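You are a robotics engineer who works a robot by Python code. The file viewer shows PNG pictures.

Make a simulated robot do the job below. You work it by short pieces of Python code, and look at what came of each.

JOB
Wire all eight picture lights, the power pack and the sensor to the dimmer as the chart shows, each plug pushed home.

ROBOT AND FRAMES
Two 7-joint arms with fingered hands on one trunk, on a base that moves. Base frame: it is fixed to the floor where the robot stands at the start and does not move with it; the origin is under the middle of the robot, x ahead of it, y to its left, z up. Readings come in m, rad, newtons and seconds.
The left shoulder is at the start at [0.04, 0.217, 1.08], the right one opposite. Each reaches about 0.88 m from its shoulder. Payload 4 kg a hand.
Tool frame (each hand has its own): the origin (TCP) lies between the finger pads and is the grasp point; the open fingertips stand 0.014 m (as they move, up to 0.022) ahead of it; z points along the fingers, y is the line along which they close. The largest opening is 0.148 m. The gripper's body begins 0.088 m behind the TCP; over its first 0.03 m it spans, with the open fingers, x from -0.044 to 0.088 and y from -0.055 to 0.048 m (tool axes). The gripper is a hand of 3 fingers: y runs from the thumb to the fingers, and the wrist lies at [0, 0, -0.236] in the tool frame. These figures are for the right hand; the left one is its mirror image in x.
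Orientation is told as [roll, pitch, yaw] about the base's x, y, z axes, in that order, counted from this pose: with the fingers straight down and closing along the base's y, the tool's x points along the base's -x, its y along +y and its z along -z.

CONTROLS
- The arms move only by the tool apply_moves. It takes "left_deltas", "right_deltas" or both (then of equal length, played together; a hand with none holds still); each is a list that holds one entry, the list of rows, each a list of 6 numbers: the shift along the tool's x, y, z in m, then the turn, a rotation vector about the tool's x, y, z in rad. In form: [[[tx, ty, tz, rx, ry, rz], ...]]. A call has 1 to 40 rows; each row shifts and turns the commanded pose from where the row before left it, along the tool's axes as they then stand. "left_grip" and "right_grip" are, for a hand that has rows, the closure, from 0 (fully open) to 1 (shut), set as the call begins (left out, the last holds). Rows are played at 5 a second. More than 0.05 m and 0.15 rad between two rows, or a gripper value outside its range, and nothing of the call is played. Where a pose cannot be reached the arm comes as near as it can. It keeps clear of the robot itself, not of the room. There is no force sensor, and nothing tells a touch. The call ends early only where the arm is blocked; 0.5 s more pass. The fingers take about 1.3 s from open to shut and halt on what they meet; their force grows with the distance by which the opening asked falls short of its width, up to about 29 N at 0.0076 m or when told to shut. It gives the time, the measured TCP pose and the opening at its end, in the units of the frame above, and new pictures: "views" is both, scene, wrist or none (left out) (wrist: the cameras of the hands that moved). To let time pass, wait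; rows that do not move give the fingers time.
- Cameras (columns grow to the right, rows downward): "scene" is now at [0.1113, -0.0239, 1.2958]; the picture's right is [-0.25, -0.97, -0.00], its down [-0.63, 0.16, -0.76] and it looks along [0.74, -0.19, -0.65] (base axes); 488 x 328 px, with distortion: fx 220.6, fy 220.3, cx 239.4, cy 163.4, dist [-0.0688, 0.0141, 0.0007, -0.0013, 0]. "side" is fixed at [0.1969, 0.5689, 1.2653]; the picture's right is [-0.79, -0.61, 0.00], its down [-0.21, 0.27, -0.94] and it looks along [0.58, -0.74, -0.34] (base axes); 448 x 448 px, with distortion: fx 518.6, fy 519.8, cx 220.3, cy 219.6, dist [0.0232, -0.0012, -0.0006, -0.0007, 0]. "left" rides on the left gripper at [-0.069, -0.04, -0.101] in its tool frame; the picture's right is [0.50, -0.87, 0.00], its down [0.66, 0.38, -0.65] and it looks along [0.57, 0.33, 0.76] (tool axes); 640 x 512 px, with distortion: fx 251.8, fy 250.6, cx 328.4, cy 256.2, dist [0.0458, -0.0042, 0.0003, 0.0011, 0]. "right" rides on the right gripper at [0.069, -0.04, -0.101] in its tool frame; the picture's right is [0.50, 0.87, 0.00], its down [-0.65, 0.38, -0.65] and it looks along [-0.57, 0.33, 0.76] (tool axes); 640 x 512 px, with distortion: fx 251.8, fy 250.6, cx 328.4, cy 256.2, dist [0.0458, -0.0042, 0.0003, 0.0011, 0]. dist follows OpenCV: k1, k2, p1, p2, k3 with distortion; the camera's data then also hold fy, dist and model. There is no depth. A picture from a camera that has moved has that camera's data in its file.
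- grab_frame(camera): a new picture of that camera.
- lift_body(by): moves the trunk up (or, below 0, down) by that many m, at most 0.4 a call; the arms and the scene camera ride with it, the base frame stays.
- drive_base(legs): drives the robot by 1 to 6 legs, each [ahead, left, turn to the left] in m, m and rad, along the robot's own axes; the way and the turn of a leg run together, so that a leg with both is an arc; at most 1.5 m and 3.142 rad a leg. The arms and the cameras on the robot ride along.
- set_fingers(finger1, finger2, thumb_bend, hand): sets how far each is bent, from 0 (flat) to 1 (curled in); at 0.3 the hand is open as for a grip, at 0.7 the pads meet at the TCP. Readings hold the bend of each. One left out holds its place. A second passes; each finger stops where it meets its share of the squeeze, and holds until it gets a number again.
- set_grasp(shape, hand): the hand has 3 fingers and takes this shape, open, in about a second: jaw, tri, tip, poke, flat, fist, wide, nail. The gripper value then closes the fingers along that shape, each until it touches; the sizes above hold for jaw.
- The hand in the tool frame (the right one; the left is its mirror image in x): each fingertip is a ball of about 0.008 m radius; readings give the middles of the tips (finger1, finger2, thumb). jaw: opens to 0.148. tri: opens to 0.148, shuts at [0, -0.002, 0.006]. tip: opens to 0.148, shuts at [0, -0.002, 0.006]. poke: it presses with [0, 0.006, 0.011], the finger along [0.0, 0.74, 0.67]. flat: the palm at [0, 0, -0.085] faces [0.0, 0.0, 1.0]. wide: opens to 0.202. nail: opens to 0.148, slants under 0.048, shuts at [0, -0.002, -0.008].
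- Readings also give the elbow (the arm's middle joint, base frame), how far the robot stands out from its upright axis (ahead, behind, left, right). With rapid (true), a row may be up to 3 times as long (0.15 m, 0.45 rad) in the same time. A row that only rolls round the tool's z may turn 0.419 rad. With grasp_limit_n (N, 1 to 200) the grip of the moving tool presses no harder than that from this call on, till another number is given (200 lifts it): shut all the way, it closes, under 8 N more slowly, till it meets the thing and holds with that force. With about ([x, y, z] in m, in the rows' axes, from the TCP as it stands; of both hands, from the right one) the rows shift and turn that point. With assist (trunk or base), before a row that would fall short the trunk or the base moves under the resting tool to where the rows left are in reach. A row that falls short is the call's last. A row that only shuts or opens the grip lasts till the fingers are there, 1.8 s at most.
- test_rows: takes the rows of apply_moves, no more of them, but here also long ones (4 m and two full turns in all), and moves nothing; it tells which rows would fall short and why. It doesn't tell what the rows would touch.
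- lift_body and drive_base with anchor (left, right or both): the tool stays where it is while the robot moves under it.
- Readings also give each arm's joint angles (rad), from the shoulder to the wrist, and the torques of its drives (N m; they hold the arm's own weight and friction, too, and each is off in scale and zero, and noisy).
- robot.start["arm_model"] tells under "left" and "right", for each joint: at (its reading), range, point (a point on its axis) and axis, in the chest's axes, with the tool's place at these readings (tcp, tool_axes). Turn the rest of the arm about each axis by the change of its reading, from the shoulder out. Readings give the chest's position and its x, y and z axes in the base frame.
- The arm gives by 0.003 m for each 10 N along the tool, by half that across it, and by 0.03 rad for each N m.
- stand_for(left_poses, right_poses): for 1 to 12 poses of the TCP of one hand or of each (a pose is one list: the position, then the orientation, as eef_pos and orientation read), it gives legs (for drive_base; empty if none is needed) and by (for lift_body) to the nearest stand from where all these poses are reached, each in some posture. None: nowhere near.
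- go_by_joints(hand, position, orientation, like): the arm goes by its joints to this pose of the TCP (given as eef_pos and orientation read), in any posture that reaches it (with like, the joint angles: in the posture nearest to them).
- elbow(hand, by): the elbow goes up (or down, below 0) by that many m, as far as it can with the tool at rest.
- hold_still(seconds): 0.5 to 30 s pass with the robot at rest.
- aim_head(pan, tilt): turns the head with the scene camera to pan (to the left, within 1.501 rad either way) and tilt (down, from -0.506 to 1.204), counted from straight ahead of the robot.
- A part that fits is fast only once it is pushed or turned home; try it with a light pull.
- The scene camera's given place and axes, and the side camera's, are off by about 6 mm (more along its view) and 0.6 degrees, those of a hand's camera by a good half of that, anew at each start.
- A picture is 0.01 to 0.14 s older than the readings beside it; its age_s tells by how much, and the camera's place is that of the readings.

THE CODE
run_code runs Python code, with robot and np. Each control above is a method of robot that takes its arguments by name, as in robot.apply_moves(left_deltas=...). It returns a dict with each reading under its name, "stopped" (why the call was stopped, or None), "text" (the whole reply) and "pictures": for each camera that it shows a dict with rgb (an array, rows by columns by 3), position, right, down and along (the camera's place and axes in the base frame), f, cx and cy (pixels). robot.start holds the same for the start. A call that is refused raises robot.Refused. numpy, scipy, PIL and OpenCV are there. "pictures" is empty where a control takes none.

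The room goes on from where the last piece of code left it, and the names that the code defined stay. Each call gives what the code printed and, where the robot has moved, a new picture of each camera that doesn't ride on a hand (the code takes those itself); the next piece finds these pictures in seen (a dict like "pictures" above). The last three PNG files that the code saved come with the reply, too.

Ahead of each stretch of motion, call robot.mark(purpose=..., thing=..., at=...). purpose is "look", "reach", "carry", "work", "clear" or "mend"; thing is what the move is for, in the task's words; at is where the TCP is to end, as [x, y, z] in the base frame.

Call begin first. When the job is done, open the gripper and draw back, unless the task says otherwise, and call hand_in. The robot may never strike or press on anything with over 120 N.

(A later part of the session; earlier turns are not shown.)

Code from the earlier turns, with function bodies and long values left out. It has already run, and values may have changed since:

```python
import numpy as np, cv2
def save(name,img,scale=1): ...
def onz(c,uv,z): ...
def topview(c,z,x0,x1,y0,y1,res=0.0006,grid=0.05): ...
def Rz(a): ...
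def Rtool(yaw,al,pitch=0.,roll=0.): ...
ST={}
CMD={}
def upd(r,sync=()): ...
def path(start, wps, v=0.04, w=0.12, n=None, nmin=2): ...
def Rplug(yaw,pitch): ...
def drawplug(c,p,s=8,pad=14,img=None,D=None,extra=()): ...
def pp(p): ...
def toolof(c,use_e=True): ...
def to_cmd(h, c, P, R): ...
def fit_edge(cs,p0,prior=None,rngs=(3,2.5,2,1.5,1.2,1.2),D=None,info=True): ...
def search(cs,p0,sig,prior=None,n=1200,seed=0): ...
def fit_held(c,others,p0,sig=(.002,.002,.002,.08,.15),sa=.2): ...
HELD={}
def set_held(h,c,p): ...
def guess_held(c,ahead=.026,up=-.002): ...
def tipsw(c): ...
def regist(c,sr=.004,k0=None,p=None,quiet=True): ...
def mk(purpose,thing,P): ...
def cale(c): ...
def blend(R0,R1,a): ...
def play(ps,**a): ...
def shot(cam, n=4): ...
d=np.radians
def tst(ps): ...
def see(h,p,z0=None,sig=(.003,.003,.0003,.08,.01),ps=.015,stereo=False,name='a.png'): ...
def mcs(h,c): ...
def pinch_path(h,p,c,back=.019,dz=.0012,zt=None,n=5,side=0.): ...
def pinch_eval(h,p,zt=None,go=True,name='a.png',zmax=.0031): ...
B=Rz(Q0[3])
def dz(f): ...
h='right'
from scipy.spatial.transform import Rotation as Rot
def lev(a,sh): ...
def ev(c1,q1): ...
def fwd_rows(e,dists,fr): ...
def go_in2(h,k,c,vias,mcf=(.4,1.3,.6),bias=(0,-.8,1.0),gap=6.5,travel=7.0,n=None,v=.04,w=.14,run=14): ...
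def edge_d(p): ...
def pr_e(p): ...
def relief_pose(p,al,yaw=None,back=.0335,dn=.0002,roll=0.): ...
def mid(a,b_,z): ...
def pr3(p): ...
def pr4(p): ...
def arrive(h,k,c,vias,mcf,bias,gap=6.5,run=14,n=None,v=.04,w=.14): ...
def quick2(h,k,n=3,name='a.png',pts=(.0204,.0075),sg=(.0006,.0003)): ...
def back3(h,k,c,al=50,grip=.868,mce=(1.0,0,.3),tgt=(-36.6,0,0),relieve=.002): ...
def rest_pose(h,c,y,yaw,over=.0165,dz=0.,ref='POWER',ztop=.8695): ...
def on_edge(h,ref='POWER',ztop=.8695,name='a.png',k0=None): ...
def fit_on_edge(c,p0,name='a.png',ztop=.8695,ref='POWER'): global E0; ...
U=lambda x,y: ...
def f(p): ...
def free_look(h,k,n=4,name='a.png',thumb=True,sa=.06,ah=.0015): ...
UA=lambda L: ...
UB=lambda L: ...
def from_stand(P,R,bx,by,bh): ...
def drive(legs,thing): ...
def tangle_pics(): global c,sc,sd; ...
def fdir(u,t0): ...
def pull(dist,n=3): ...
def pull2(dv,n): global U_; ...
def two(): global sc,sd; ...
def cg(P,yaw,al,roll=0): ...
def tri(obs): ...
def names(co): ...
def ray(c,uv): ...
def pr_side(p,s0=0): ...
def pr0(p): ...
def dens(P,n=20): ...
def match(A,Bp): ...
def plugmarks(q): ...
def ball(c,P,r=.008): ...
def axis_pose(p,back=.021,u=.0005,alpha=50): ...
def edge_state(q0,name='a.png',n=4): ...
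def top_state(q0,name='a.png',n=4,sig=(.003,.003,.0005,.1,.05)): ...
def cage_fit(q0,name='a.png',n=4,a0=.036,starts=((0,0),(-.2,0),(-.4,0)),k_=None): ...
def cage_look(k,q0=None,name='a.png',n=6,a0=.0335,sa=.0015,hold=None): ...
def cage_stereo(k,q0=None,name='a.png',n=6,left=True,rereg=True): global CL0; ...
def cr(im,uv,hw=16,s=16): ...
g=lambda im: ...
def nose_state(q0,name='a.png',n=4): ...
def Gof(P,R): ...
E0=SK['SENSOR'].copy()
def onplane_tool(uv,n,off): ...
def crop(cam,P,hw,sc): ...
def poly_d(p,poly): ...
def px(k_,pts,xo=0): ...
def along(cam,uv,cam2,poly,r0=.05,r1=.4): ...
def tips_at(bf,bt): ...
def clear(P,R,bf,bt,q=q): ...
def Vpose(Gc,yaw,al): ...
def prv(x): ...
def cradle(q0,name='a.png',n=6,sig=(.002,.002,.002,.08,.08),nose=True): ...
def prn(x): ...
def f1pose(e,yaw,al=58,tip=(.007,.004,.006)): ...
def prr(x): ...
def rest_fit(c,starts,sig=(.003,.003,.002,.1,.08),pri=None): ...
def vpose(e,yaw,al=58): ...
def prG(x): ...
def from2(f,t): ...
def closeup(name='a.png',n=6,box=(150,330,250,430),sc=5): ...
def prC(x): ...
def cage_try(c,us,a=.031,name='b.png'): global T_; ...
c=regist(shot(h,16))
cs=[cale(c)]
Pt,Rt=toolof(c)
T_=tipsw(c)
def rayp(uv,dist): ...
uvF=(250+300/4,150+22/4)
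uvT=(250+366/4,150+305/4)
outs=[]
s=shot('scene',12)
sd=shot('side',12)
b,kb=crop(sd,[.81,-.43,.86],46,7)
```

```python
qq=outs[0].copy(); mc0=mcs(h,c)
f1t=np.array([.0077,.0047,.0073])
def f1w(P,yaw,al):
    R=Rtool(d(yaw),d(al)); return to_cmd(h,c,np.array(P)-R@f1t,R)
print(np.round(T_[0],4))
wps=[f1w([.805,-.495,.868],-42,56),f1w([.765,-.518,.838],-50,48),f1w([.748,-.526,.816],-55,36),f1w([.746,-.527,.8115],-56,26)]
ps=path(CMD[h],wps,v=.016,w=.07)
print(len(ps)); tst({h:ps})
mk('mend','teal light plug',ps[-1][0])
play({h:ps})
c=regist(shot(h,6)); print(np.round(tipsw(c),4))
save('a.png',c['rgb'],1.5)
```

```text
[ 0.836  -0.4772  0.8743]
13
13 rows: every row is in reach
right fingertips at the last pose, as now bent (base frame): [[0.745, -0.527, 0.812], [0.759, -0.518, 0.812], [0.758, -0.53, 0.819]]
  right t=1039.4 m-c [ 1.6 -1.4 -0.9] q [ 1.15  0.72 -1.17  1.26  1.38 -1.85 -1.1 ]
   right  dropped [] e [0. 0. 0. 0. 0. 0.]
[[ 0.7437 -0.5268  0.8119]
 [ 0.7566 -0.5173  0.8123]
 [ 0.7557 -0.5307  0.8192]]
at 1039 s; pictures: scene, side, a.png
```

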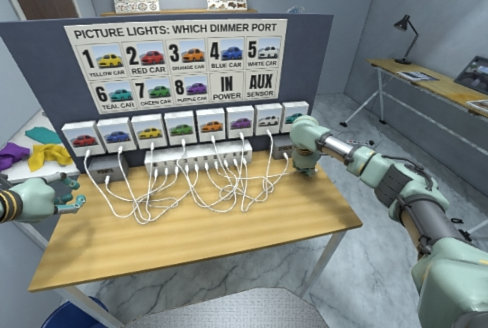

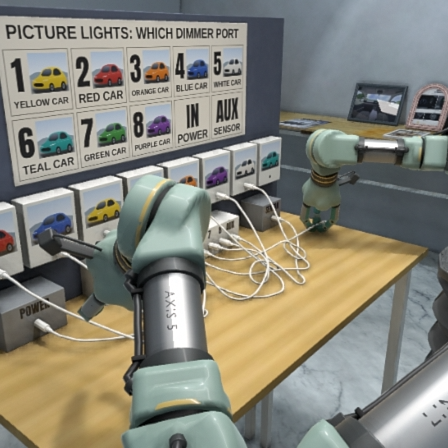

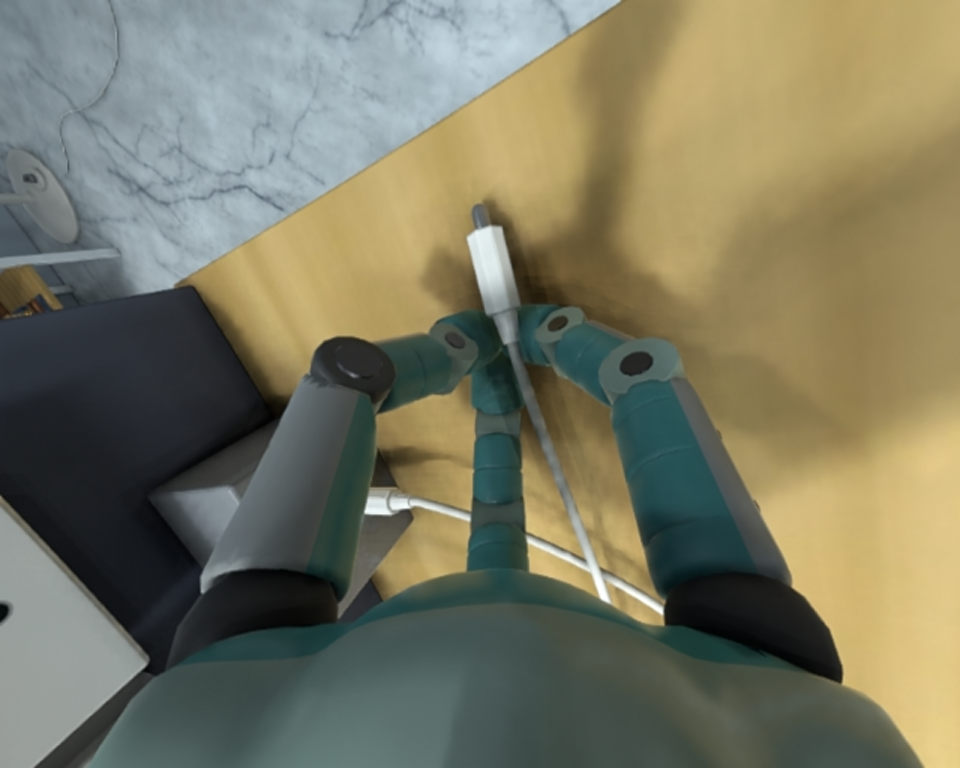

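```python
cs=[cale(c)]; Pt,Rt=toolof(c); T_=tipsw(c)
def free_fit(c,uvF,uvT,dists=((.128,.116),(.122,.112)),name='b.png',pri=None):
    global cs
    cs=[cale(c)]; Pt,Rt=toolof(c); T_=tipsw(c); outs=[]
    for dF,dT in dists:
        p0=from2(rayp(uvF,dF),rayp(uvT,dT)); prN=pri or (lambda x,p0=p0: np.array([(x[2]-p0[2])/.02]))
        x=search(cs,p0,(.0015,.0015,.0015,.05,.05),prN,n=900); x=fit_edge(cs,x,prN,rngs=(2,1.5,1.2,1.2)); outs.append(x); X=Rplug(x[3],x[4])[:,0]
        print(pp(x), np.round((T_-x[:3])@Rplug(x[3],x[4])*1000,1).tolist(),'relief end in tool',np.round(Rt.T@(x[:3]-.036*X-Pt)*1e3,1),np.round(Rt.T@X,2))
    save(name,np.hstack([drawplug(cs[0],x,pad=14) for x in outs]),.85)
    return outs
outs=free_fit(c,(484/1.5,230/1.5),(511/1.5,344/1.5))
qq=outs[0].copy()
def tilted(P,hd,yaw,al,tilt):
    R=Rot.from_rotvec(-d(tilt)*Rz(d(hd))[:,0]).as_matrix()@Rtool(d(yaw),d(al))
    return np.array(P)-R@f1t,R
for P,hd in [((.66,-.49,.826),-120),((.63,-.47,.826),-128),((.69,-.50,.826),-110)]:
  for tl_ in (35,45):
    Pw,Rw=tilted(P,hd,hd+20,12,tl_)
    link=Rw@np.array([.82,.47,-.33]); l2=Rw@np.array([-.82,.47,-.33])
    print(P,tl_,'wrist',np.round(Pw-.236*Rw[:,2],3),'ext',np.round(Pw-.30*Rw[:,2],3),'f1 slope',round(np.degrees(np.arcsin(link[2]))),'f2',round(np.degrees(np.arcsin(l2[2]))), 'thumb open z',round((Pw+Rw@np.array([0,-.05,.012]))[2],3))
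    ps=path(CMD[h],[to_cmd(h,c,Pw,Rw)],v=.016,w=.09); print(len(ps),end=' '); tst({h:ps})
```

```text
edges [164] sd mm [0.22 0.08 0.5 ] deg [0.5 1. ]
front [ 0.7421 -0.5632  0.8116] yaw -90.5 pitch -15.0 [[-35.2, 1.2, -9.2], [-44.6, 14.0, -11.3], [-33.4, 13.3, -1.1]] relief end in tool [ 9.6  0.2 -0.6] [ 0.55 -0.6   0.58]
   edges [163] sd mm [0.23 0.09 0.52] deg [0.5 1. ]
front [ 0.7421 -0.5632  0.8116] yaw -90.5 pitch -15.0 [[-35.2, 1.3, -9.2], [-44.6, 14.1, -11.3], [-33.4, 13.3, -1.1]] relief end in tool [ 9.7  0.2 -0.7] [ 0.55 -0.6   0.58]
(0.66, -0.49, 0.826) 35 wrist [ 0.796 -0.515  1.027] ext [ 0.83  -0.521  1.081] f1 slope 47 f2 -9 thumb open z 0.817
14 14 rows: right hand would fall short: row 10, 11, 12, 13 (row 10: the arm is stretched; short by 0.003 m and 0.052 rad; no clear posture reaches the last pose from here; it does with the base 0.1 m ahead and 0.0 to the left; it does with the tool turned by [-0.07, -0.524, -0.017] rad about the base axes; with assist the robot looks for a place from which the rows are in reach)
right fingertips at the last pose, as now bent (base frame): [[0.662, -0.49, 0.827], [0.675, -0.491, 0.818], [0.668, -0.503, 0.824]]
(0.66, -0.49, 0.826) 45 wrist [ 0.824 -0.532  1.001] ext [ 0.866 -0.541  1.048] f1 slope 56 f2 -15 thumb open z 0.812
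16 16 rows: right hand would fall short: row 9, 10, 11, 12, 13, 14, 15 (row 9: the arm is stretched; short by 0.003 m and 0.052 rad; no clear posture reaches the last pose from here; it does with the base 0.2 m ahead and 0.0 to the left; with assist the robot looks for a place from which the rows are in reach)
right fingertips at the last pose, as now bent (base frame): [[0.662, -0.49, 0.827], [0.674, -0.491, 0.816], [0.668, -0.503, 0.822]]
(0.63, -0.47, 0.826) 35 wrist [ 0.761 -0.514  1.027] ext [ 0.794 -0.524  1.081] f1 slope 47 f2 -9 thumb open z 0.817
15 15 rows: every row is in reach
right fingertips at the last pose, as now bent (base frame): [[0.632, -0.47, 0.827], [0.645, -0.473, 0.818], [0.636, -0.483, 0.824]]
(0.63, -0.47, 0.826) 45 wrist [ 0.787 -0.534  1.001] ext [ 0.827 -0.55   1.048] f1 slope 56 f2 -15 thumb open z 0.812
17 17 rows: right hand would fall short: row 12, 13, 15, 16 (row 12: the arm is stretched; short by 0.006 m and 0.07 rad; no clear posture reaches the last pose from here; it does with the base 0.1 m ahead and 0.0 to the left; it does with the tool turned by [-0.14, -0.506, -0.052] rad about the base axes; with assist the robot looks for a place from which the rows are in reach)
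right fingertips at the last pose, as now bent (base frame): [[0.632, -0.47, 0.827], [0.644, -0.472, 0.816], [0.636, -0.483, 0.822]]
(0.69, -0.5, 0.826) 35 wrist [ 0.828 -0.501  1.027] ext [ 0.862 -0.501  1.081] f1 slope 47 f2 -9 thumb open z 0.817
13 13 rows: right hand would fall short: row 9, 10, 11, 12 (row 9: the arm is stretched; short by 0.004 m and 0.07 rad; no clear posture reaches the last pose from here; it does with the base 0.1 m ahead and 0.0 to the left and the trunk moved by -0.15; it does with the tool turned by [0.035, -0.524, -0.017] rad about the base axes; with assist the robot looks for a place from which the rows are in reach)
right fingertips at the last pose, as now bent (base frame): [[0.692, -0.5, 0.827], [0.705, -0.499, 0.818], [0.7, -0.511, 0.824]]
(0.69, -0.5, 0.826) 45 wrist [ 0.859 -0.513  1.001] ext [ 0.902 -0.515  1.048] f1 slope 56 f2 -15 thumb open z 0.812
14 14 rows: right hand would fall short: row 8, 9, 10, 11, 12, 13 (row 8: the arm is stretched; short by 0.004 m and 0.087 rad; no clear posture reaches the last pose from here; it does with the base 0.2 m ahead and 0.0 to the left; with assist the robot looks for a place from which the rows are in reach)
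right fingertips at the last pose, as now bent (base frame): [[0.692, -0.5, 0.827], [0.704, -0.499, 0.816], [0.7, -0.511, 0.822]]
at 1039 s; pictures: scene, side, b.png
```

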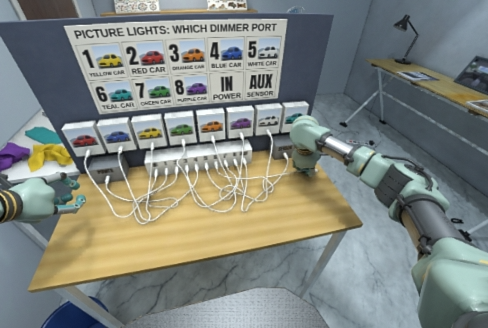

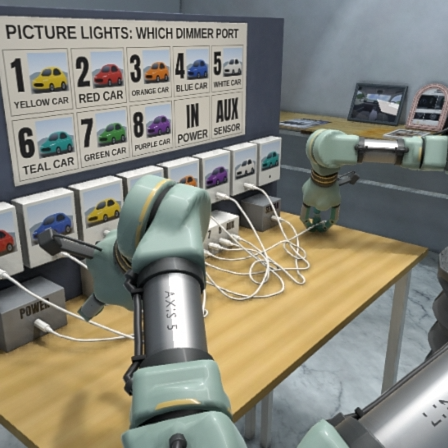

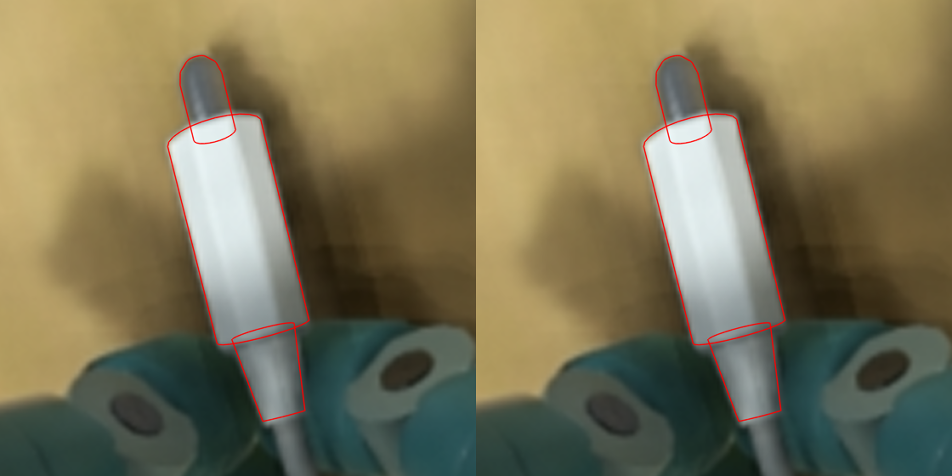

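```python
P,R=f1w([.752,-.522,.8165],-60,10)
ps=path(CMD[h],[(P,R)],n=4)
tst({h:ps})
mk('mend','teal light plug',ps[-1][0])
play({h:ps},right_grip=.62)
c=regist(shot(h,6)); print(np.round(tipsw(c),4))
save('a.png',c['rgb'],1.5)
```

```text
4 rows: every row is in reach
right fingertips at the last pose, as now bent (base frame): [[0.754, -0.522, 0.817], [0.767, -0.514, 0.817], [0.766, -0.528, 0.821]]
  right t=1041.1 m-c [ 1.9 -1.5 -0.5] q [ 1.24  0.61 -1.08  0.87  1.61 -1.89 -1.31]
   right  dropped [] e [0. 0. 0. 0. 0. 0.]
[[ 0.7275 -0.5217  0.8154]
 [ 0.782  -0.4906  0.8155]
 [ 0.7806 -0.5531  0.8247]]
at 1041 s; pictures: scene, side, a.png
```

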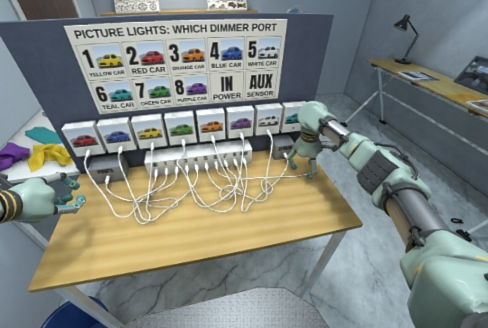

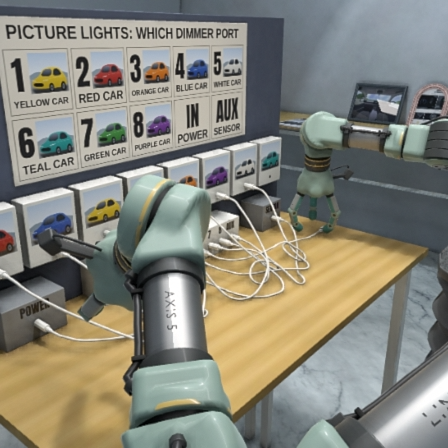

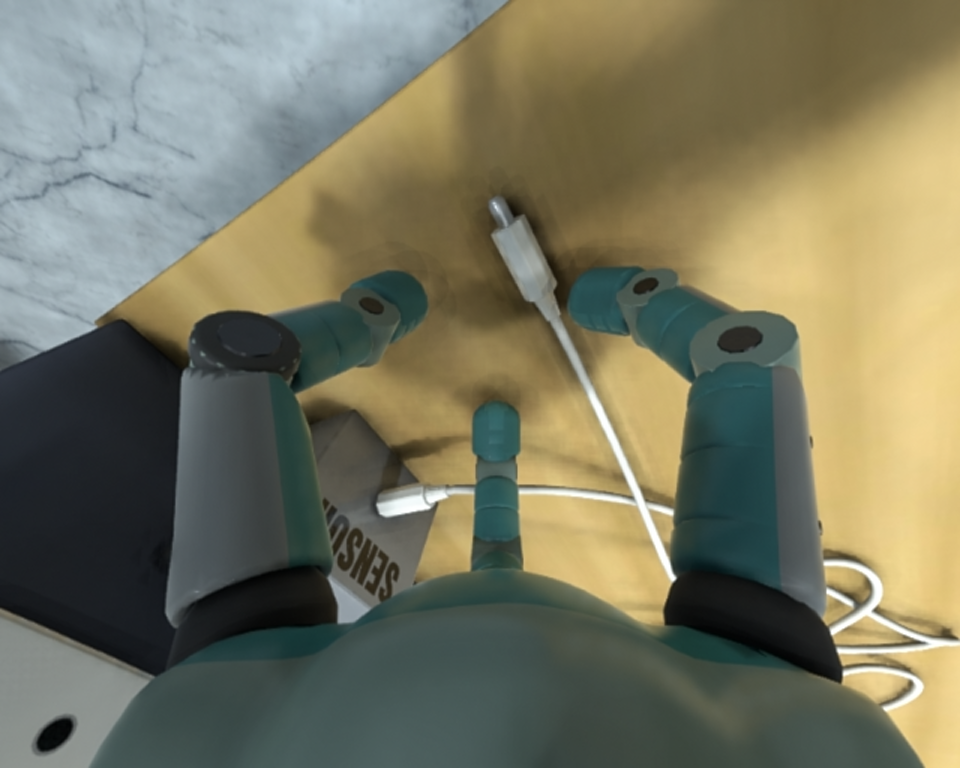

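```python
cs=[cale(c)]
pF=np.array(onz(cs[0],np.array([508/1.5,224/1.5]),.8055)).ravel(); pT=np.array(onz(cs[0],np.array([556/1.5,322/1.5]),.8055)).ravel()
p0=from2(pF,pT); p0[4]=0
c,q=see(h,p0); qq=q.copy()
for n in ['go_in2','arrive','free_look']:
    print('==',n); dz(n)
```

```text
right  dropped [] e [0. 0. 0. 0. 0. 0.]
   edges [207] sd mm [0.08 0.08 0.34] deg [0.2 0.8]
front [ 0.7417 -0.5558  0.8061] yaw -90.1 pitch 0.4
== go_in2
go_in2 (h, k, c, vias, mcf=(0.4, 1.3, 0.6), bias=(0, -0.8, 1.0), gap=6.5, travel=7.0, n=None, v=0.04, w=0.14, run=14) h carry_wps h k, c vias PD 'pin' BINARY_SUBSCR gap 0.001 * + run 0.001 * ('vias', 'd', 'pre') CALL_KW =>wps; MC h BINARY_SUBSCR B np array|self bias CALL np array|self mcf CALL - @ 0.001 * + =>b_; wps -2 BINARY_SUBSCR 0 BINARY_SUBSCR b_ + wps -2 BINARY_SUBSCR 1 BINARY_SUBSCR BUILD_TUPLE =>A, wps; -1 BINARY_SUBSCR 0 BINARY_SUBSCR b_ + wps -1 BINARY_SUBSCR 1 BINARY_SUBSCR BUILD_TUPLE =>E; A 0 BINARY_SUBSCR E 0 BINARY_SUBSCR A 0 BINARY_SUBSCR - 0.15 * + A 1 BINARY_SUBSCR BUILD_TUPLE =>mid; path CMD h BINARY_SUBSCR wps None -2 BINARY_SLICE mid BUILD_LIST + v, w n ('v', 'w', 'n') CALL_KW =>ps; len ps CALL =>m; h BUILD_TUPLE <code object <lambda> at 0x7f0a297cf0e0, file "code465", line 10> MAKE_FUNCTION closure =>ok; ok ps CALL TO_BOOL to L2 m 1 += =>m; path CMD h BINARY_SUBSCR wps None -2 BINARY_SLICE mid BUILD_LIST + v, w m ('v', 'w', 'n') CALL_KW =>ps; ok ps CALL TO_BOOL to L2 to L1 ps (0.62, 1.0) GET_ITER a SWAP BUILD_LIST SWAP GET_ITER to L4 =>a; A 0 BINARY_SUBSCR E 0 BINARY_SUBSCR A 0 BINARY_SUBSCR - a * + A 1 BINARY_SUBSCR BUILD_TUPLE LIST_APPEND to L3 END_FOR POP_TOP SWAP =>a; + =>ps; tst h ps BUILD_MAP CALL TO_BOOL to L5 c None BUILD_TUPLE RETURN_VALUE mk 'carry' k ' plug' + E 0 BINARY_SUBSCR CALL POP_TOP ST 'time_s' BINARY_SUBSCR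 =>t0; play h ps BUILD_MAP CALL POP_TOP quick h k CALL UNPACK_SEQUENCE =>c; =>q; =>cs; tip_e q k CALL =>e; cs 0 BINARY_SUBSCR q BUILD_TUPLE BUILD_LIST =>LOG; print '  m-c' np round|self mcs h c CALL B @ 1000.0 * 1 CALL CALL POP_TOP e 0 BINARY_SUBSCR UNARY_NEGATIVE 1000.0 * =>g; max abs e 1 BINARY_SUBSCR CALL abs e 2 BINARY_SUBSCR CALL CALL 0.0016 bool(>) EXTENDED_ARG to L7 play h fwd_rows e g 2.2 - 0.55 * g 2.2 - BUILD_LIST 0.7 1.0 BUILD_LIST CALL BUILD_MAP CALL POP_TOP quick h k CALL UNPACK_SEQUENCE =>c; =>q; =>cs; tip_e q k CALL =>e; e 0 BINARY_SUBSCR UNARY_NEGATIVE 1000.0 * =>g; LOG append|self cs 0 BINARY_SUBSCR q BUILD_TUPLE CALL POP_TOP print '  m-c' np round|self mcs h c CALL B @ 1000.0 * 1 CALL CALL POP_TOP max abs e 1 BINARY_SUBSCR CALL abs e 2 BINARY_SUBSCR CALL CALL 0.0022 bool(>) to L6 play h shift_path h np r_ 0 e 1 None BINARY_SLICE UNARY_NEGATIVE BUILD_TUPLE BINARY_SUBSCR 1 CALL BUILD_MAP CALL POP_TOP e BUILD_LIST (1, 0, 0) LIST_EXTEND * =>e; g 0.4 * g 0.9 * BUILD_LIST =>ds; 0.8 1 BUILD_LIST =>fr; to L8 g 0.35 * g 0.68 * g 0.97 * BUILD_LIST =>ds; BUILD_LIST (0.6, 1, 1) LIST_EXTEND =>fr; ds (0.25, 0.53, 0.8, 1.0) GET_ITER a SWAP BUILD_LIST SWAP GET_ITER to L10 =>a; g travel a * + LIST_APPEND to L9 END_FOR POP_TOP SWAP =>a; += =>ds; fr 1 BUILD_LIST 4 * += =>fr; np array|self ST h '_joint torques' + BINARY_SUBSCR CALL T0 h =>; play h fwd_rows e ds fr CALL BUILD_MAP CALL POP_TOP print 'air time %.1f' ST 'time_s' BINARY_SUBSCR t0 - % CALL POP_TOP look_in h k -0.0055 False ('stereo',) CALL_KW UNPACK_SEQUENCE =>c; =>q; =>os_; print '  tips' np round|self tipsw c CALL SK k BINARY_SUBSCR - B @ 1000.0 * 1 CALL tolist|self CALL 'm-c' np round|self mcs h c CALL B @ 1000.0 * 1 CALL CALL POP_TOP save 'b.png' np hstack|self LOG GET_ITER a b_ SWAP BUILD_LIST SWAP GET_ITER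 to L12 UNPACK_SEQUENCE =>a; =>b_; drawplug a b_ 14 SK k BINARY_SUBSCR BUILD_LIST ('pad', 'extra') CALL_KW LIST_APPEND to L11 END_FOR POP_TOP SWAP =>b_; =>a; CALL CALL POP_TOP c q BUILD_TUPLE RETURN_VALUE SWAP POP_TOP SWAP =>a; RERAISE SWAP POP_TOP SWAP =>a; RERAISE SWAP POP_TOP SWAP =>b_; =>a; RERAISE
== arrive
arrive (h, k, c, vias, mcf, bias, gap=6.5, run=14, n=None, v=0.04, w=0.14) h carry_wps h k, c vias PD 'pin' BINARY_SUBSCR gap 0.001 * + run 0.001 * ('vias', 'd', 'pre') CALL_KW =>wps; MC h BINARY_SUBSCR B np array|self bias CALL np array|self mcf CALL - @ 0.001 * + =>b_; wps -2 BINARY_SUBSCR 0 BINARY_SUBSCR b_ + wps -2 BINARY_SUBSCR 1 BINARY_SUBSCR BUILD_TUPLE =>A, wps; -1 BINARY_SUBSCR 0 BINARY_SUBSCR b_ + wps -1 BINARY_SUBSCR 1 BINARY_SUBSCR BUILD_TUPLE =>E; A 0 BINARY_SUBSCR E 0 BINARY_SUBSCR A 0 BINARY_SUBSCR - 0.15 * + A 1 BINARY_SUBSCR BUILD_TUPLE =>mid; path CMD h BINARY_SUBSCR wps None -2 BINARY_SLICE mid BUILD_LIST + v, w n ('v', 'w', 'n') CALL_KW =>ps; len ps CALL =>m; h BUILD_TUPLE <code object <lambda> at 0x7f0a297cee80, file "code480", line 22> MAKE_FUNCTION closure =>ok; ok ps CALL TO_BOOL to L2 m 1 += =>m; path CMD h BINARY_SUBSCR wps None -2 BINARY_SLICE mid BUILD_LIST + v, w m ('v', 'w', 'n') CALL_KW =>ps; ok ps CALL TO_BOOL to L2 to L1 ps (0.62, 1.0) GET_ITER a SWAP BUILD_LIST SWAP GET_ITER to L4 =>a; A 0 BINARY_SUBSCR E 0 BINARY_SUBSCR A 0 BINARY_SUBSCR - a * + A 1 BINARY_SUBSCR BUILD_TUPLE LIST_APPEND to L3 END_FOR POP_TOP SWAP =>a; + RETURN_VALUE SWAP POP_TOP SWAP =>a; RERAISE
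== free_look
free_look (h, k, n=4, name='a.png', thumb=True, sa=0.06, ah=0.0015) thumb sa ah G TH a0 pe shot h, n CALL =>c; held_now c CALL =>pe; regist c, k pe ('k0', 'p') CALL_KW POP_TOP held_now c CALL =>pe; pinch_of c CALL UNPACK_SEQUENCE =>G; =>R; tipsw c CALL 2 BINARY_SUBSCR =>TH; pe None 3 BINARY_SLICE G - Rplug pe 3 BINARY_SUBSCR pe 4 BINARY_SUBSCR CALL None None BUILD_SLICE 0 BUILD_TUPLE BINARY_SUBSCR @ =>a0; G TH a0 ah pe sa thumb BUILD_TUPLE <code object pr at 0x7f0a297e6030, file "code506", line 8> MAKE_FUNCTION closure =>pr; masked_cam c, k CALL BUILD_LIST =>cs; search cs pe (0.0015, 0.001, 0.001, 0.04, 0.04) pr 500 ('n',) CALL_KW =>q; fit_edge cs, q pr (1.5, 1.2, 1.2) ('rngs',) CALL_KW =>q; set_held h, c q CALL POP_TOP print '  ' rel c, q CALL 'tip' np round|self tip_e q, k CALL 1000.0 * 1 CALL 'rigid' np round|self tip_e pe k CALL 1000.0 * 1 CALL 'yaw/pitch' np round|self np degrees|self q 3 BINARY_SUBSCR Q0 3 BINARY_SUBSCR - q 4 BINARY_SUBSCR BUILD_LIST CALL 1 CALL 'm-c' np round|self mcs h, c CALL B @ 1000.0 * 1 CALL np round|self pr q CALL 1 CALL CALL POP_TOP save name np hstack|self drawplug cs 0 BINARY_SUBSCR q 18 SK k BINARY_SUBSCR BUILD_LIST ('pad', 'extra') CALL_KW cv2 resize|self zoom c, q None 3 BINARY_SLICE 0.012 nrm CALL * - 36 8 ring k 0 0.0036 CALL BUILD_LIST ('hw', 's', 'marks') CALL_KW (560, 560) CALL BUILD_LIST CALL CALL POP_TOP c, q BUILD_TUPLE RETURN_VALUE
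at 1041 s; pictures: a.png
```

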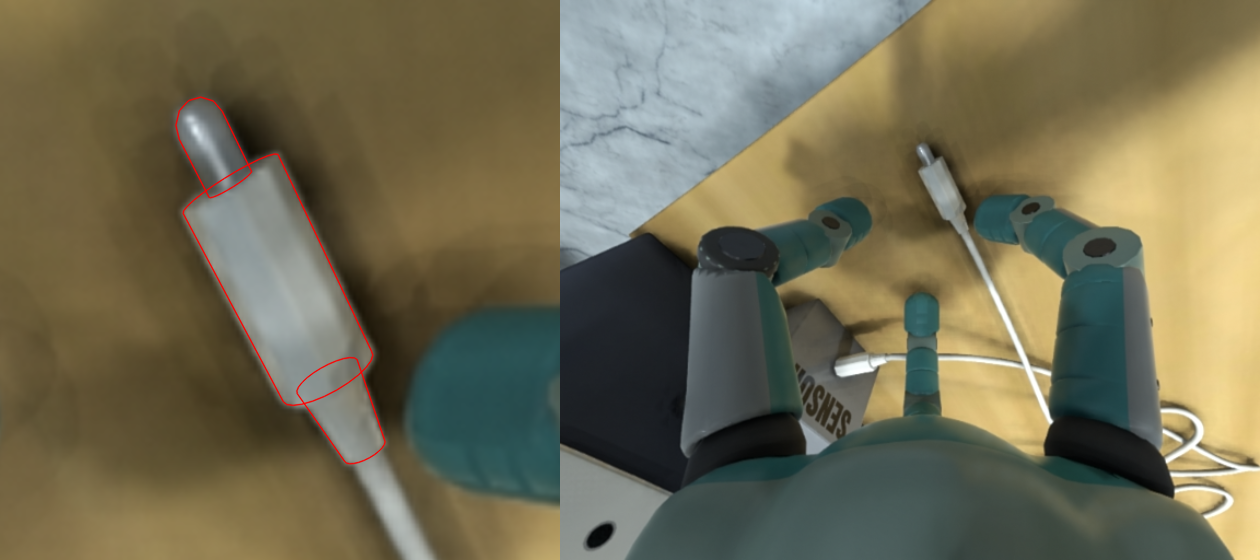

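```python
for n in ['look_in','back3','push_home','multi','tip_e']:
    print('==',n); dz(n)
```

```text
== look_in
look_in (h, k, d0, ds=0.002, sa=0.08, stereo=True, name='a.png') USED add|self k CALL POP_TOP regist shot h 3 CALL CALL =>c, stereo; TO_BOOL to L1 regist shot other h CALL 3 CALL CALL BUILD_LIST to L2 BUILD_LIST =>os_; fit_in c BUILD_LIST os_ + k, d0 ds, sa name ('ds', 'sa', 'name') CALL_KW =>q; print '  defl' defl c CALL rel c, q CALL 'F' force h T0 h BINARY_SUBSCR CALL 'thumb gap %.1f' 1000.0 SK k BINARY_SUBSCR tipsw c CALL 2 BINARY_SUBSCR - nrm CALL @ 0.008 - * % CALL POP_TOP c, q os_ BUILD_TUPLE RETURN_VALUE
== back3
back3 (h, k, c, al=50, grip=0.868, mce=(1.0, 0, 0.3), tgt=(-36.6, 0, 0), relieve=0.002) CMD h BINARY_SUBSCR UNPACK_SEQUENCE =>Pc, Rc; np array|self TX h BINARY_SUBSCR 0.0022 0.005 BUILD_LIST CALL =>t; Rtool Q0 3 BINARY_SUBSCR d al CALL CALL =>R; SK k BINARY_SUBSCR B np array|self tgt CALL @ 0.001 * + =>G; to_cmd h, c G, R t @ - R CALL =>E, E; 0 BINARY_SUBSCR mcs h, c CALL + B np array|self mce CALL @ 0.001 * - E 1 BINARY_SUBSCR BUILD_TUPLE =>E; Pc, relieve nrm CALL * - =>A, A; Rc, t @ + =>g0, E; 0 BINARY_SUBSCR E 1 BINARY_SUBSCR t @ + =>g1; Pc 0.4 relieve * nrm CALL * - Rc BUILD_TUPLE A, Rc BUILD_TUPLE BUILD_LIST =>ps; (0.25, 0.6, 0.88, 1.0) GET_ITER to L2 =>a; blend Rc, E 1 BINARY_SUBSCR a CALL =>Ra; ps append|self g0 g1 g0 - a * + Ra t @ - Ra BUILD_TUPLE CALL POP_TOP to L1 END_FOR POP_TOP mk 'reach' k ' plug: strain relief' + E 0 BINARY_SUBSCR CALL POP_TOP play h ps BUILD_MAP BUILD_TUPLE BUILD_MAP h '_grip' + grip BUILD_MAP DICT_MERGE CALL_FUNCTION_EX POP_TOP regist shot h 5 CALL CALL RETURN_VALUE
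== push_home
push_home (h, k, fwd, dy, dz, dy0=0, dz0=0) mk 'work' k ' plug: push home' + SK k BINARY_SUBSCR 0.03 nrm CALL * - CALL POP_TOP CMD h BINARY_SUBSCR UNPACK_SEQUENCE =>Pc, Rc; np array|self ST h '_joint torques' + BINARY_SUBSCR CALL T0 h =>; abs dy0 CALL abs dz0 CALL + 1.5 bool(>) to L1 Pc B np array|self 0.3 dy0 0.6 * dz0 0.6 * BUILD_LIST CALL @ 0.001 * + Rc BUILD_TUPLE BUILD_LIST to L2 BUILD_LIST =>pre; play h, pre (0.07, 0.2, 0.4, 0.64, 0.86, 1.0) GET_ITER a SWAP BUILD_LIST SWAP GET_ITER to L4 =>a, Pc; B np array|self fwd, a * dy0, dy a * + dz0, dz a * + BUILD_LIST CALL @ 0.001 * + Rc BUILD_TUPLE LIST_APPEND to L3 END_FOR POP_TOP SWAP =>a; + BUILD_MAP CALL POP_TOP regist shot h 5 CALL CALL =>c; print 'F' force h T0 h BINARY_SUBSCR CALL CALL POP_TOP cands c, k ((-0.004, 0.0, 0.0), (-0.0015, 0.0, 0.0), (0, 0, 0)) CALL POP_TOP c RETURN_VALUE SWAP POP_TOP SWAP =>a; RERAISE
== multi
multi (c, k, hyp, name='a.png') hyp GET_ITER p0 y0 i0 SWAP BUILD_LIST SWAP GET_ITER to L2 UNPACK_SEQUENCE =>p0, y0; =>i0; fit_hang c BUILD_LIST k, p0 y0, i0 0.025 'c.png' ('pitch0', 'yaw0', 'ins', 'sa', 'name') CALL_KW LIST_APPEND to L1 END_FOR POP_TOP =>qs; =>y0; =>p0; =>i0; print qs GET_ITER x SWAP BUILD_LIST SWAP GET_ITER to L4 =>x; np round|self relief x, k CALL 1000.0 * 1 CALL tolist|self CALL LIST_APPEND to L3 END_FOR POP_TOP SWAP =>x; 'pinch' np round|self pinch_pt h c, k CALL 1000.0 * 1 CALL np round|self tipsw c CALL SK k BINARY_SUBSCR - B @ 1000.0 * 1 CALL tolist|self CALL 'm-c' np round|self mcs h c CALL B @ 1000.0 * 1 CALL defl c CALL rt h CALL CALL POP_TOP save name np hstack|self qs GET_ITER x SWAP BUILD_LIST SWAP GET_ITER to L6 =>x; cv2 resize|self drawplug cale c CALL x 10 6 ('s', 'pad') CALL_KW (520, 520) CALL LIST_APPEND to L5 END_FOR POP_TOP SWAP =>x; CALL CALL POP_TOP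 qs RETURN_VALUE SWAP POP_TOP SWAP =>i0; =>y0; =>p0; RERAISE SWAP POP_TOP SWAP =>x; RERAISE SWAP POP_TOP SWAP =>x; RERAISE
== tip_e
tip_e (q, k) Rplug q 3 BINARY_SUBSCR q 4 BINARY_SUBSCR CALL None None BUILD_SLICE 0 BUILD_TUPLE BINARY_SUBSCR =>X, q; None 3 BINARY_SLICE PD 'pin' BINARY_SUBSCR X * + SK k BINARY_SUBSCR - B @ RETURN_VALUE
at 1041 s; pictures: none, as the robot has not moved
```

```python
AL=d(47)
qh=qq.copy(); qh[3]=d(-88)
ps0=pinch_path(h,qh,c,back=.019,dz=-.0005); AL=d(50)
Pe,Re=ps0[-1]
Ph=Pe+np.array([0,.003,.013])
Pc,Rc=CMD[h]
ps=path(CMD[h],[(.5*(Pc+Ph)+[0,0,.006],blend(Rc,Re,.5)),(Ph,Re)],n=8)
for P,R in ps: print(np.round(P+tips_at(.65,.65)@R.T,3).tolist())
tst({h:ps})
mk('reach','teal light plug',Pe)
play({h:ps},right_grip=.876)
c,q=see(h,qq); ev(c,q)
```

```text
settled m-c [ 2.5 -1.6 -0.8]
[[0.741, -0.521, 0.82], [0.769, -0.506, 0.819], [0.767, -0.537, 0.825]]
[[0.738, -0.523, 0.822], [0.767, -0.51, 0.821], [0.764, -0.54, 0.829]]
[[0.736, -0.524, 0.823], [0.765, -0.513, 0.822], [0.759, -0.542, 0.833]]
[[0.733, -0.526, 0.823], [0.763, -0.517, 0.822], [0.755, -0.544, 0.836]]
[[0.73, -0.527, 0.822], [0.761, -0.521, 0.821], [0.751, -0.546, 0.837]]
[[0.728, -0.529, 0.821], [0.759, -0.525, 0.82], [0.747, -0.548, 0.837]]
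[[0.725, -0.531, 0.818], [0.757, -0.529, 0.818], [0.743, -0.549, 0.837]]
[[0.724, -0.531, 0.816], [0.756, -0.531, 0.816], [0.741, -0.549, 0.836]]
8 rows: every row is in reach
right fingertips at the last pose, as now bent (base frame): [[0.711, -0.528, 0.809], [0.774, -0.526, 0.809], [0.743, -0.563, 0.849]]
  right t=1043.3 m-c [ 2.2 -0.7 -0.1] q [ 1.22  0.48 -1.36  0.97  1.34 -2.23 -0.36]
   right  dropped [] e [0. 0. 0. 0. 0. 0.]
   edges [122] sd mm [0.19 0.22 0.31] deg [0.4 0.7]
front [ 0.7431 -0.5562  0.8056] yaw -90.4 pitch 0.6
behind 21.6 side -0.2 tips above axis 10.9 defl -0.6 G [ 0.7435 -0.5345  0.8163] m-c [ 3.7 -2.3 -1.4]
at 1043 s; pictures: scene, side, a.png
```

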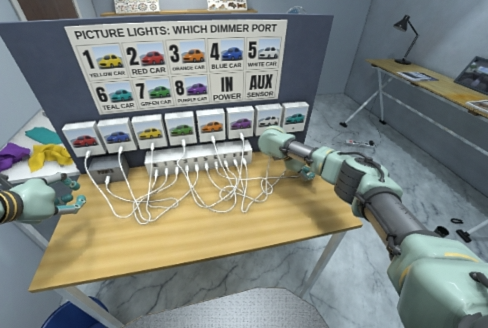

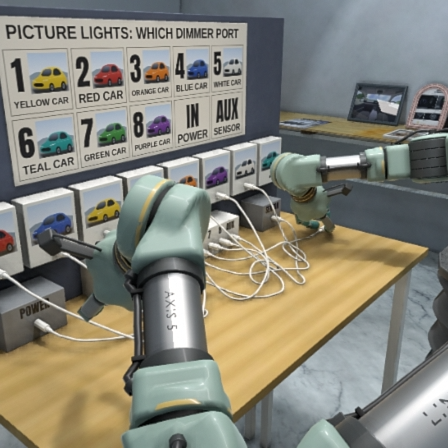

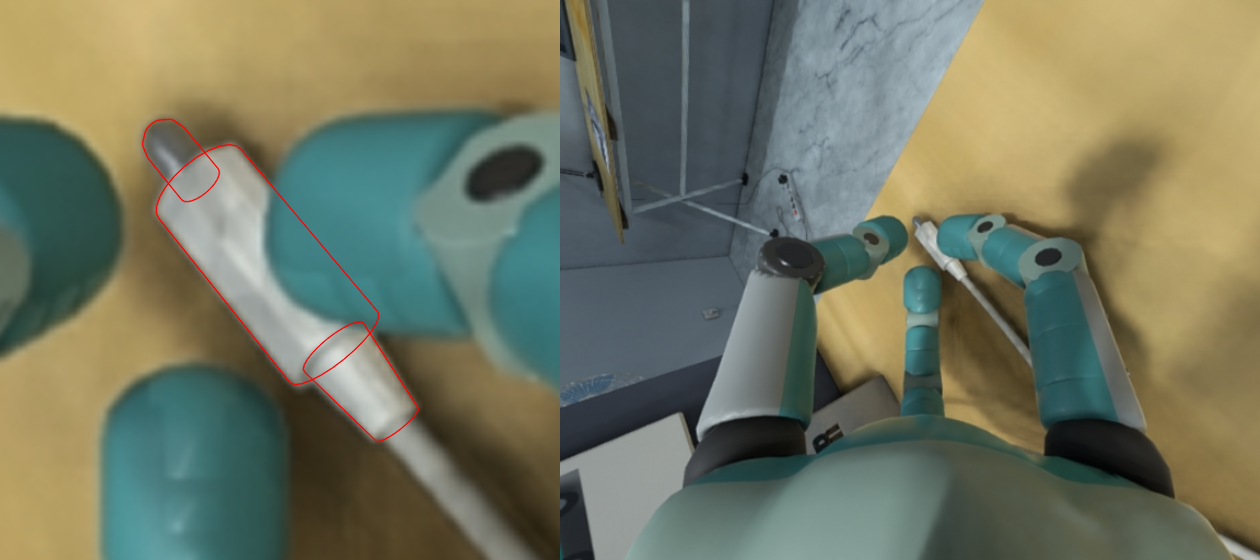

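```python
qq=q.copy()
Pc,Rc=CMD[h]
ps=[(Pc+np.array([.0002,-.0012,-.005]),Rc),(Pc+np.array([.0003,-.002,-.0105]),Rc),(Pc+np.array([.0003,-.002,-.0128]),Rc)]
play({h:ps})
c1,q1=pinch_eval(h,qq,go=False); ev(c1,q1)
```

```text
right t=1044.5 m-c [ 3.4 -0.2  2.8] q [ 1.2   0.47 -1.37  0.94  1.31 -2.18 -0.38]
   right  dropped [] e [0. 0. 0. 0. 0. 0.]
   edges [115] sd mm [0.2  0.22 0.29] deg [0.5 0.7]
front [ 0.7427 -0.5551  0.8056] yaw -90.6 pitch 0.4
  settled m-c [ 3.6 -0.4  2.1]
  right before squeeze: behind 20.4 side -0.9 tips above axis 1.5 defl 1.6 yaw err 2.6
  NOT squeezed
behind 20.4 side -0.9 tips above axis 1.6 defl 1.6 G [ 0.7438 -0.5347  0.807 ] m-c [ 3.6 -0.4  2.1]
at 1045 s; pictures: scene, side, a.png
```

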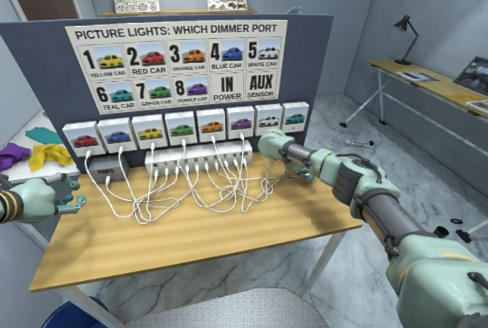

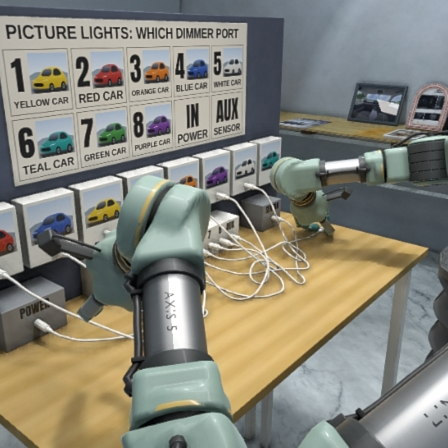

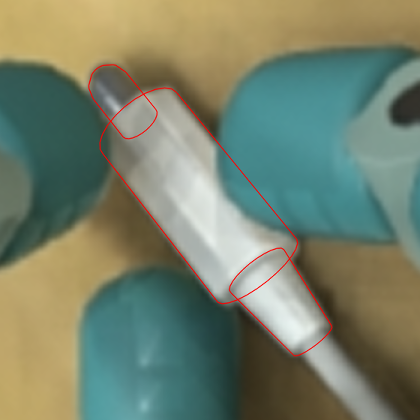

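```python
qq=q1.copy()
r=upd(robot.set_fingers(finger1=.73,finger2=.73,thumb_bend=.672,hand=h))
print(np.round(1000*np.array(ST['right_fingertips']),1).tolist())
c=regist(shot(h,4))
AL=d(47); g0=guess_held(c,.0204,-.002); AL=d(50)
q,_=fit_held(c,[],g0)
save('a.png',np.hstack([drawplug(cale(c),q,pad=18),cv2.resize(c['rgb'],(700,560))]))
s=shot('scene',8); sd=shot('side',8)
save('b.png',np.hstack([topview(s,.803,.56,.93,-.58,-.10,res=.0007),topview(sd,.803,.56,.93,-.58,-.10,res=.0007)]))
```

```text
[[12.0, 4.2, 5.2], [-10.8, 3.2, 6.9], [-0.1, -12.9, 6.0]]
   right  dropped [] e [0. 0. 0. 0. 0. 0.]
   edges [88] sd mm [0.29 0.33 0.47] deg [0.7 1. ]
front [ 0.7431 -0.56    0.8058] yaw -90.2 pitch 0.3 | ahead 20.5 side -0.2 up -2.8 | alpha 46.8 yaw-in-hand 2.3
at 1046 s; pictures: scene, side, a.png, b.png
```

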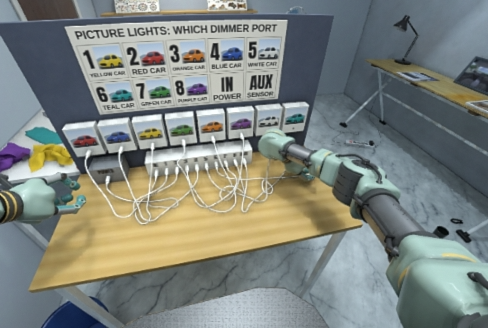

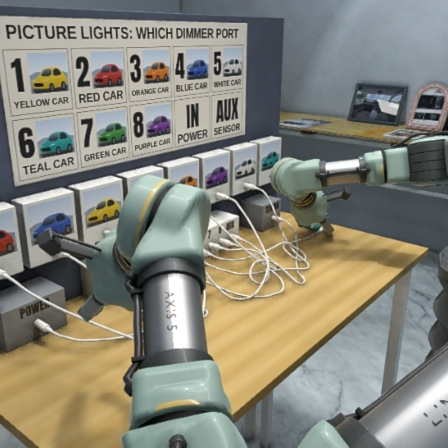

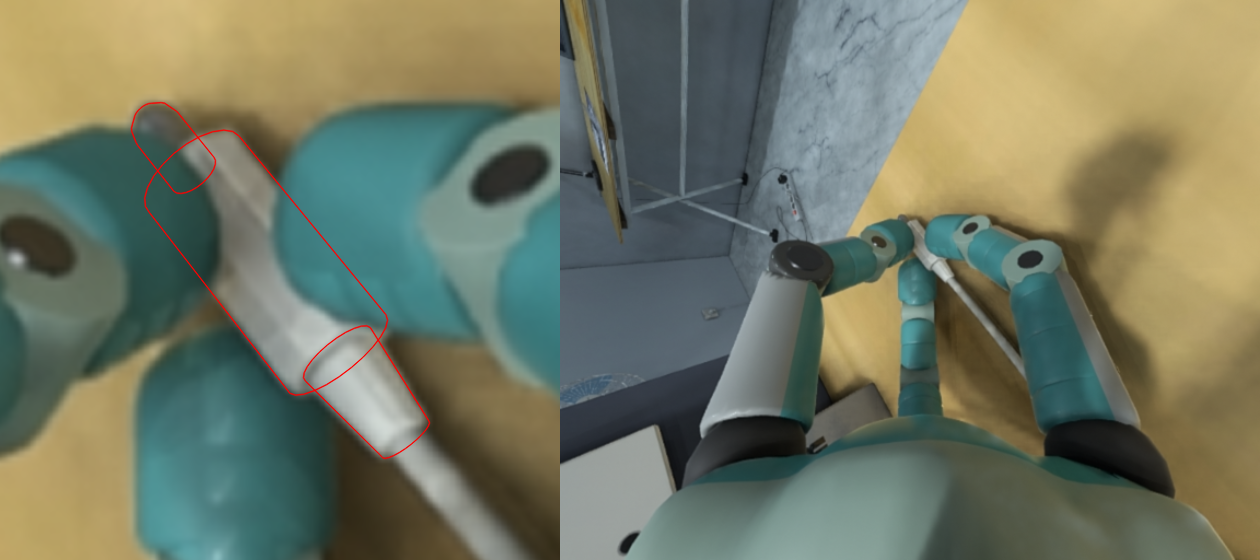

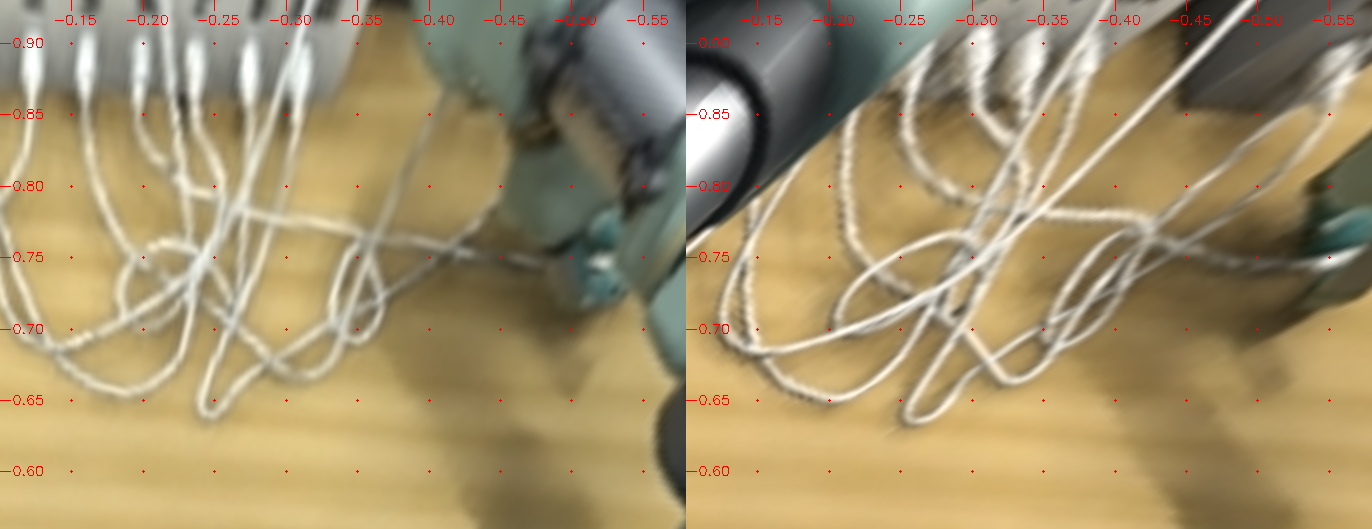

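```python
set_held(h,c,q); HELD0=HELD[h]; qq=q.copy()
Pe,Re=rest_pose(h,c,-.472,-2,over=.0138,ref='SENSOR'); Pe=Pe-np.array([3,-1.0,1.0])*1e-3
Pc,Rc=CMD[h]
wps=[(Pc+[.008,.008,.04],blend(Rc,Re,.18)),(Pe+[-.045,-.022,.016],blend(Rc,Re,.7)),(Pe+[-.008,-.002,.011],Re),(Pe+[0,0,.004],Re)]
ps=path(CMD[h],wps,n=13)+[(Pe,Re)]
print(np.round(np.array([np.linalg.norm(Rot.from_matrix(a[1].T@b[1]).as_rotvec()) for a,b in zip([CMD[h]]+ps[:-1],ps)]),3))
for P,R in ps: print(np.round(P+R@HELD[h][0],4),end=' ')
ok_=tst({h:ps}); print(ok_)
```

```text
[0.061 0.122 0.134 0.134 0.134 0.134 0.134 0.134 0.134 0.134 0.134 0.122 0.028 0.   ]
[ 0.7425 -0.5558  0.8151] [ 0.7486 -0.5521  0.8341] [ 0.7563 -0.5471  0.8484] [ 0.7653 -0.5409  0.8598] [ 0.7753 -0.5338  0.8702] [ 0.786  -0.5259  0.8791] [ 0.7972 -0.5176  0.8858] [ 0.8083 -0.5091  0.8897] [ 0.8191 -0.5007  0.8905] [ 0.8283 -0.4925  0.8901] [ 0.8386 -0.4841  0.8887] [ 0.8518 -0.4757  0.8863] [ 0.8637 -0.4716  0.8785] [ 0.8637 -0.4716  0.8745] 14 rows: every row is in reach
right fingertips at the last pose, as now bent (base frame): [[0.845, -0.484, 0.877], [0.846, -0.461, 0.877], [0.856, -0.472, 0.89]]
True
at 1046 s; pictures: scene, side
```

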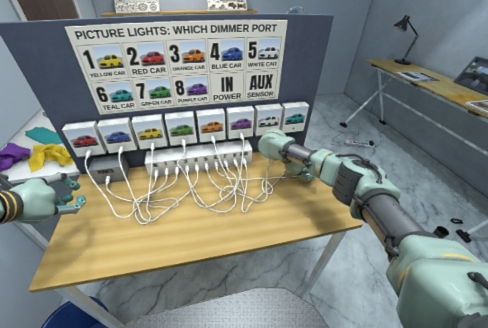

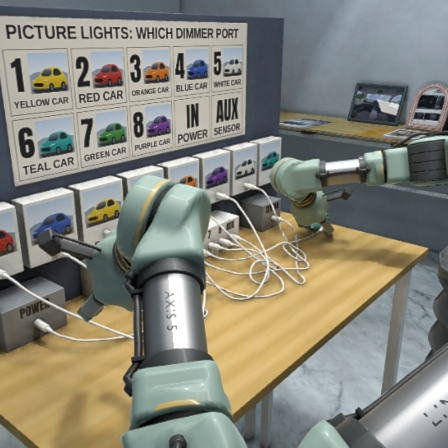

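```python
ps=path(CMD[h],wps,n=12)+[(Pe,Re)]
assert max(np.linalg.norm(Rot.from_matrix(a[1].T@b[1]).as_rotvec()) for a,b in zip([CMD[h]]+ps[:-1],ps))<.1495
mk('carry','teal light plug',Pe)
play({h:ps})
c,q=on_edge(h,ref='SENSOR')
print(np.round(1000*np.array(ST['right_fingertips']),1).tolist())
```

```text
right t=1048.6 m-c [ 1.8 -1.5  1.3] q [ 1.27  0.86 -1.38  1.36  1.11 -0.93 -2.17]
   right teal dropped [] e [-0.2  0.2  0.1 -0.2 -0.1 -0.1]
   edges [66] sd mm [0.42 0.31 0.51] deg [0.8 1.3]
front [ 0.8641 -0.4721  0.8767] yaw -1.0 pitch 4.7 ahead 21.2 side 1.1 up -2.3 | alpha 42.5 yaw-in-hand 1.1
 front over edge 11.2, axis above top 7.2 tips [[-9.8, -7.2, 7.9], [-10.4, 14.5, 7.7], [1.2, 3.9, 21.6]] m-c [-0.3 -0.9  1.5] defl 2.1
[[10.6, 4.9, 7.0], [-11.1, 5.0, 7.1], [-0.1, -12.9, 6.0]]
at 1049 s; pictures: scene, side, a.png
```

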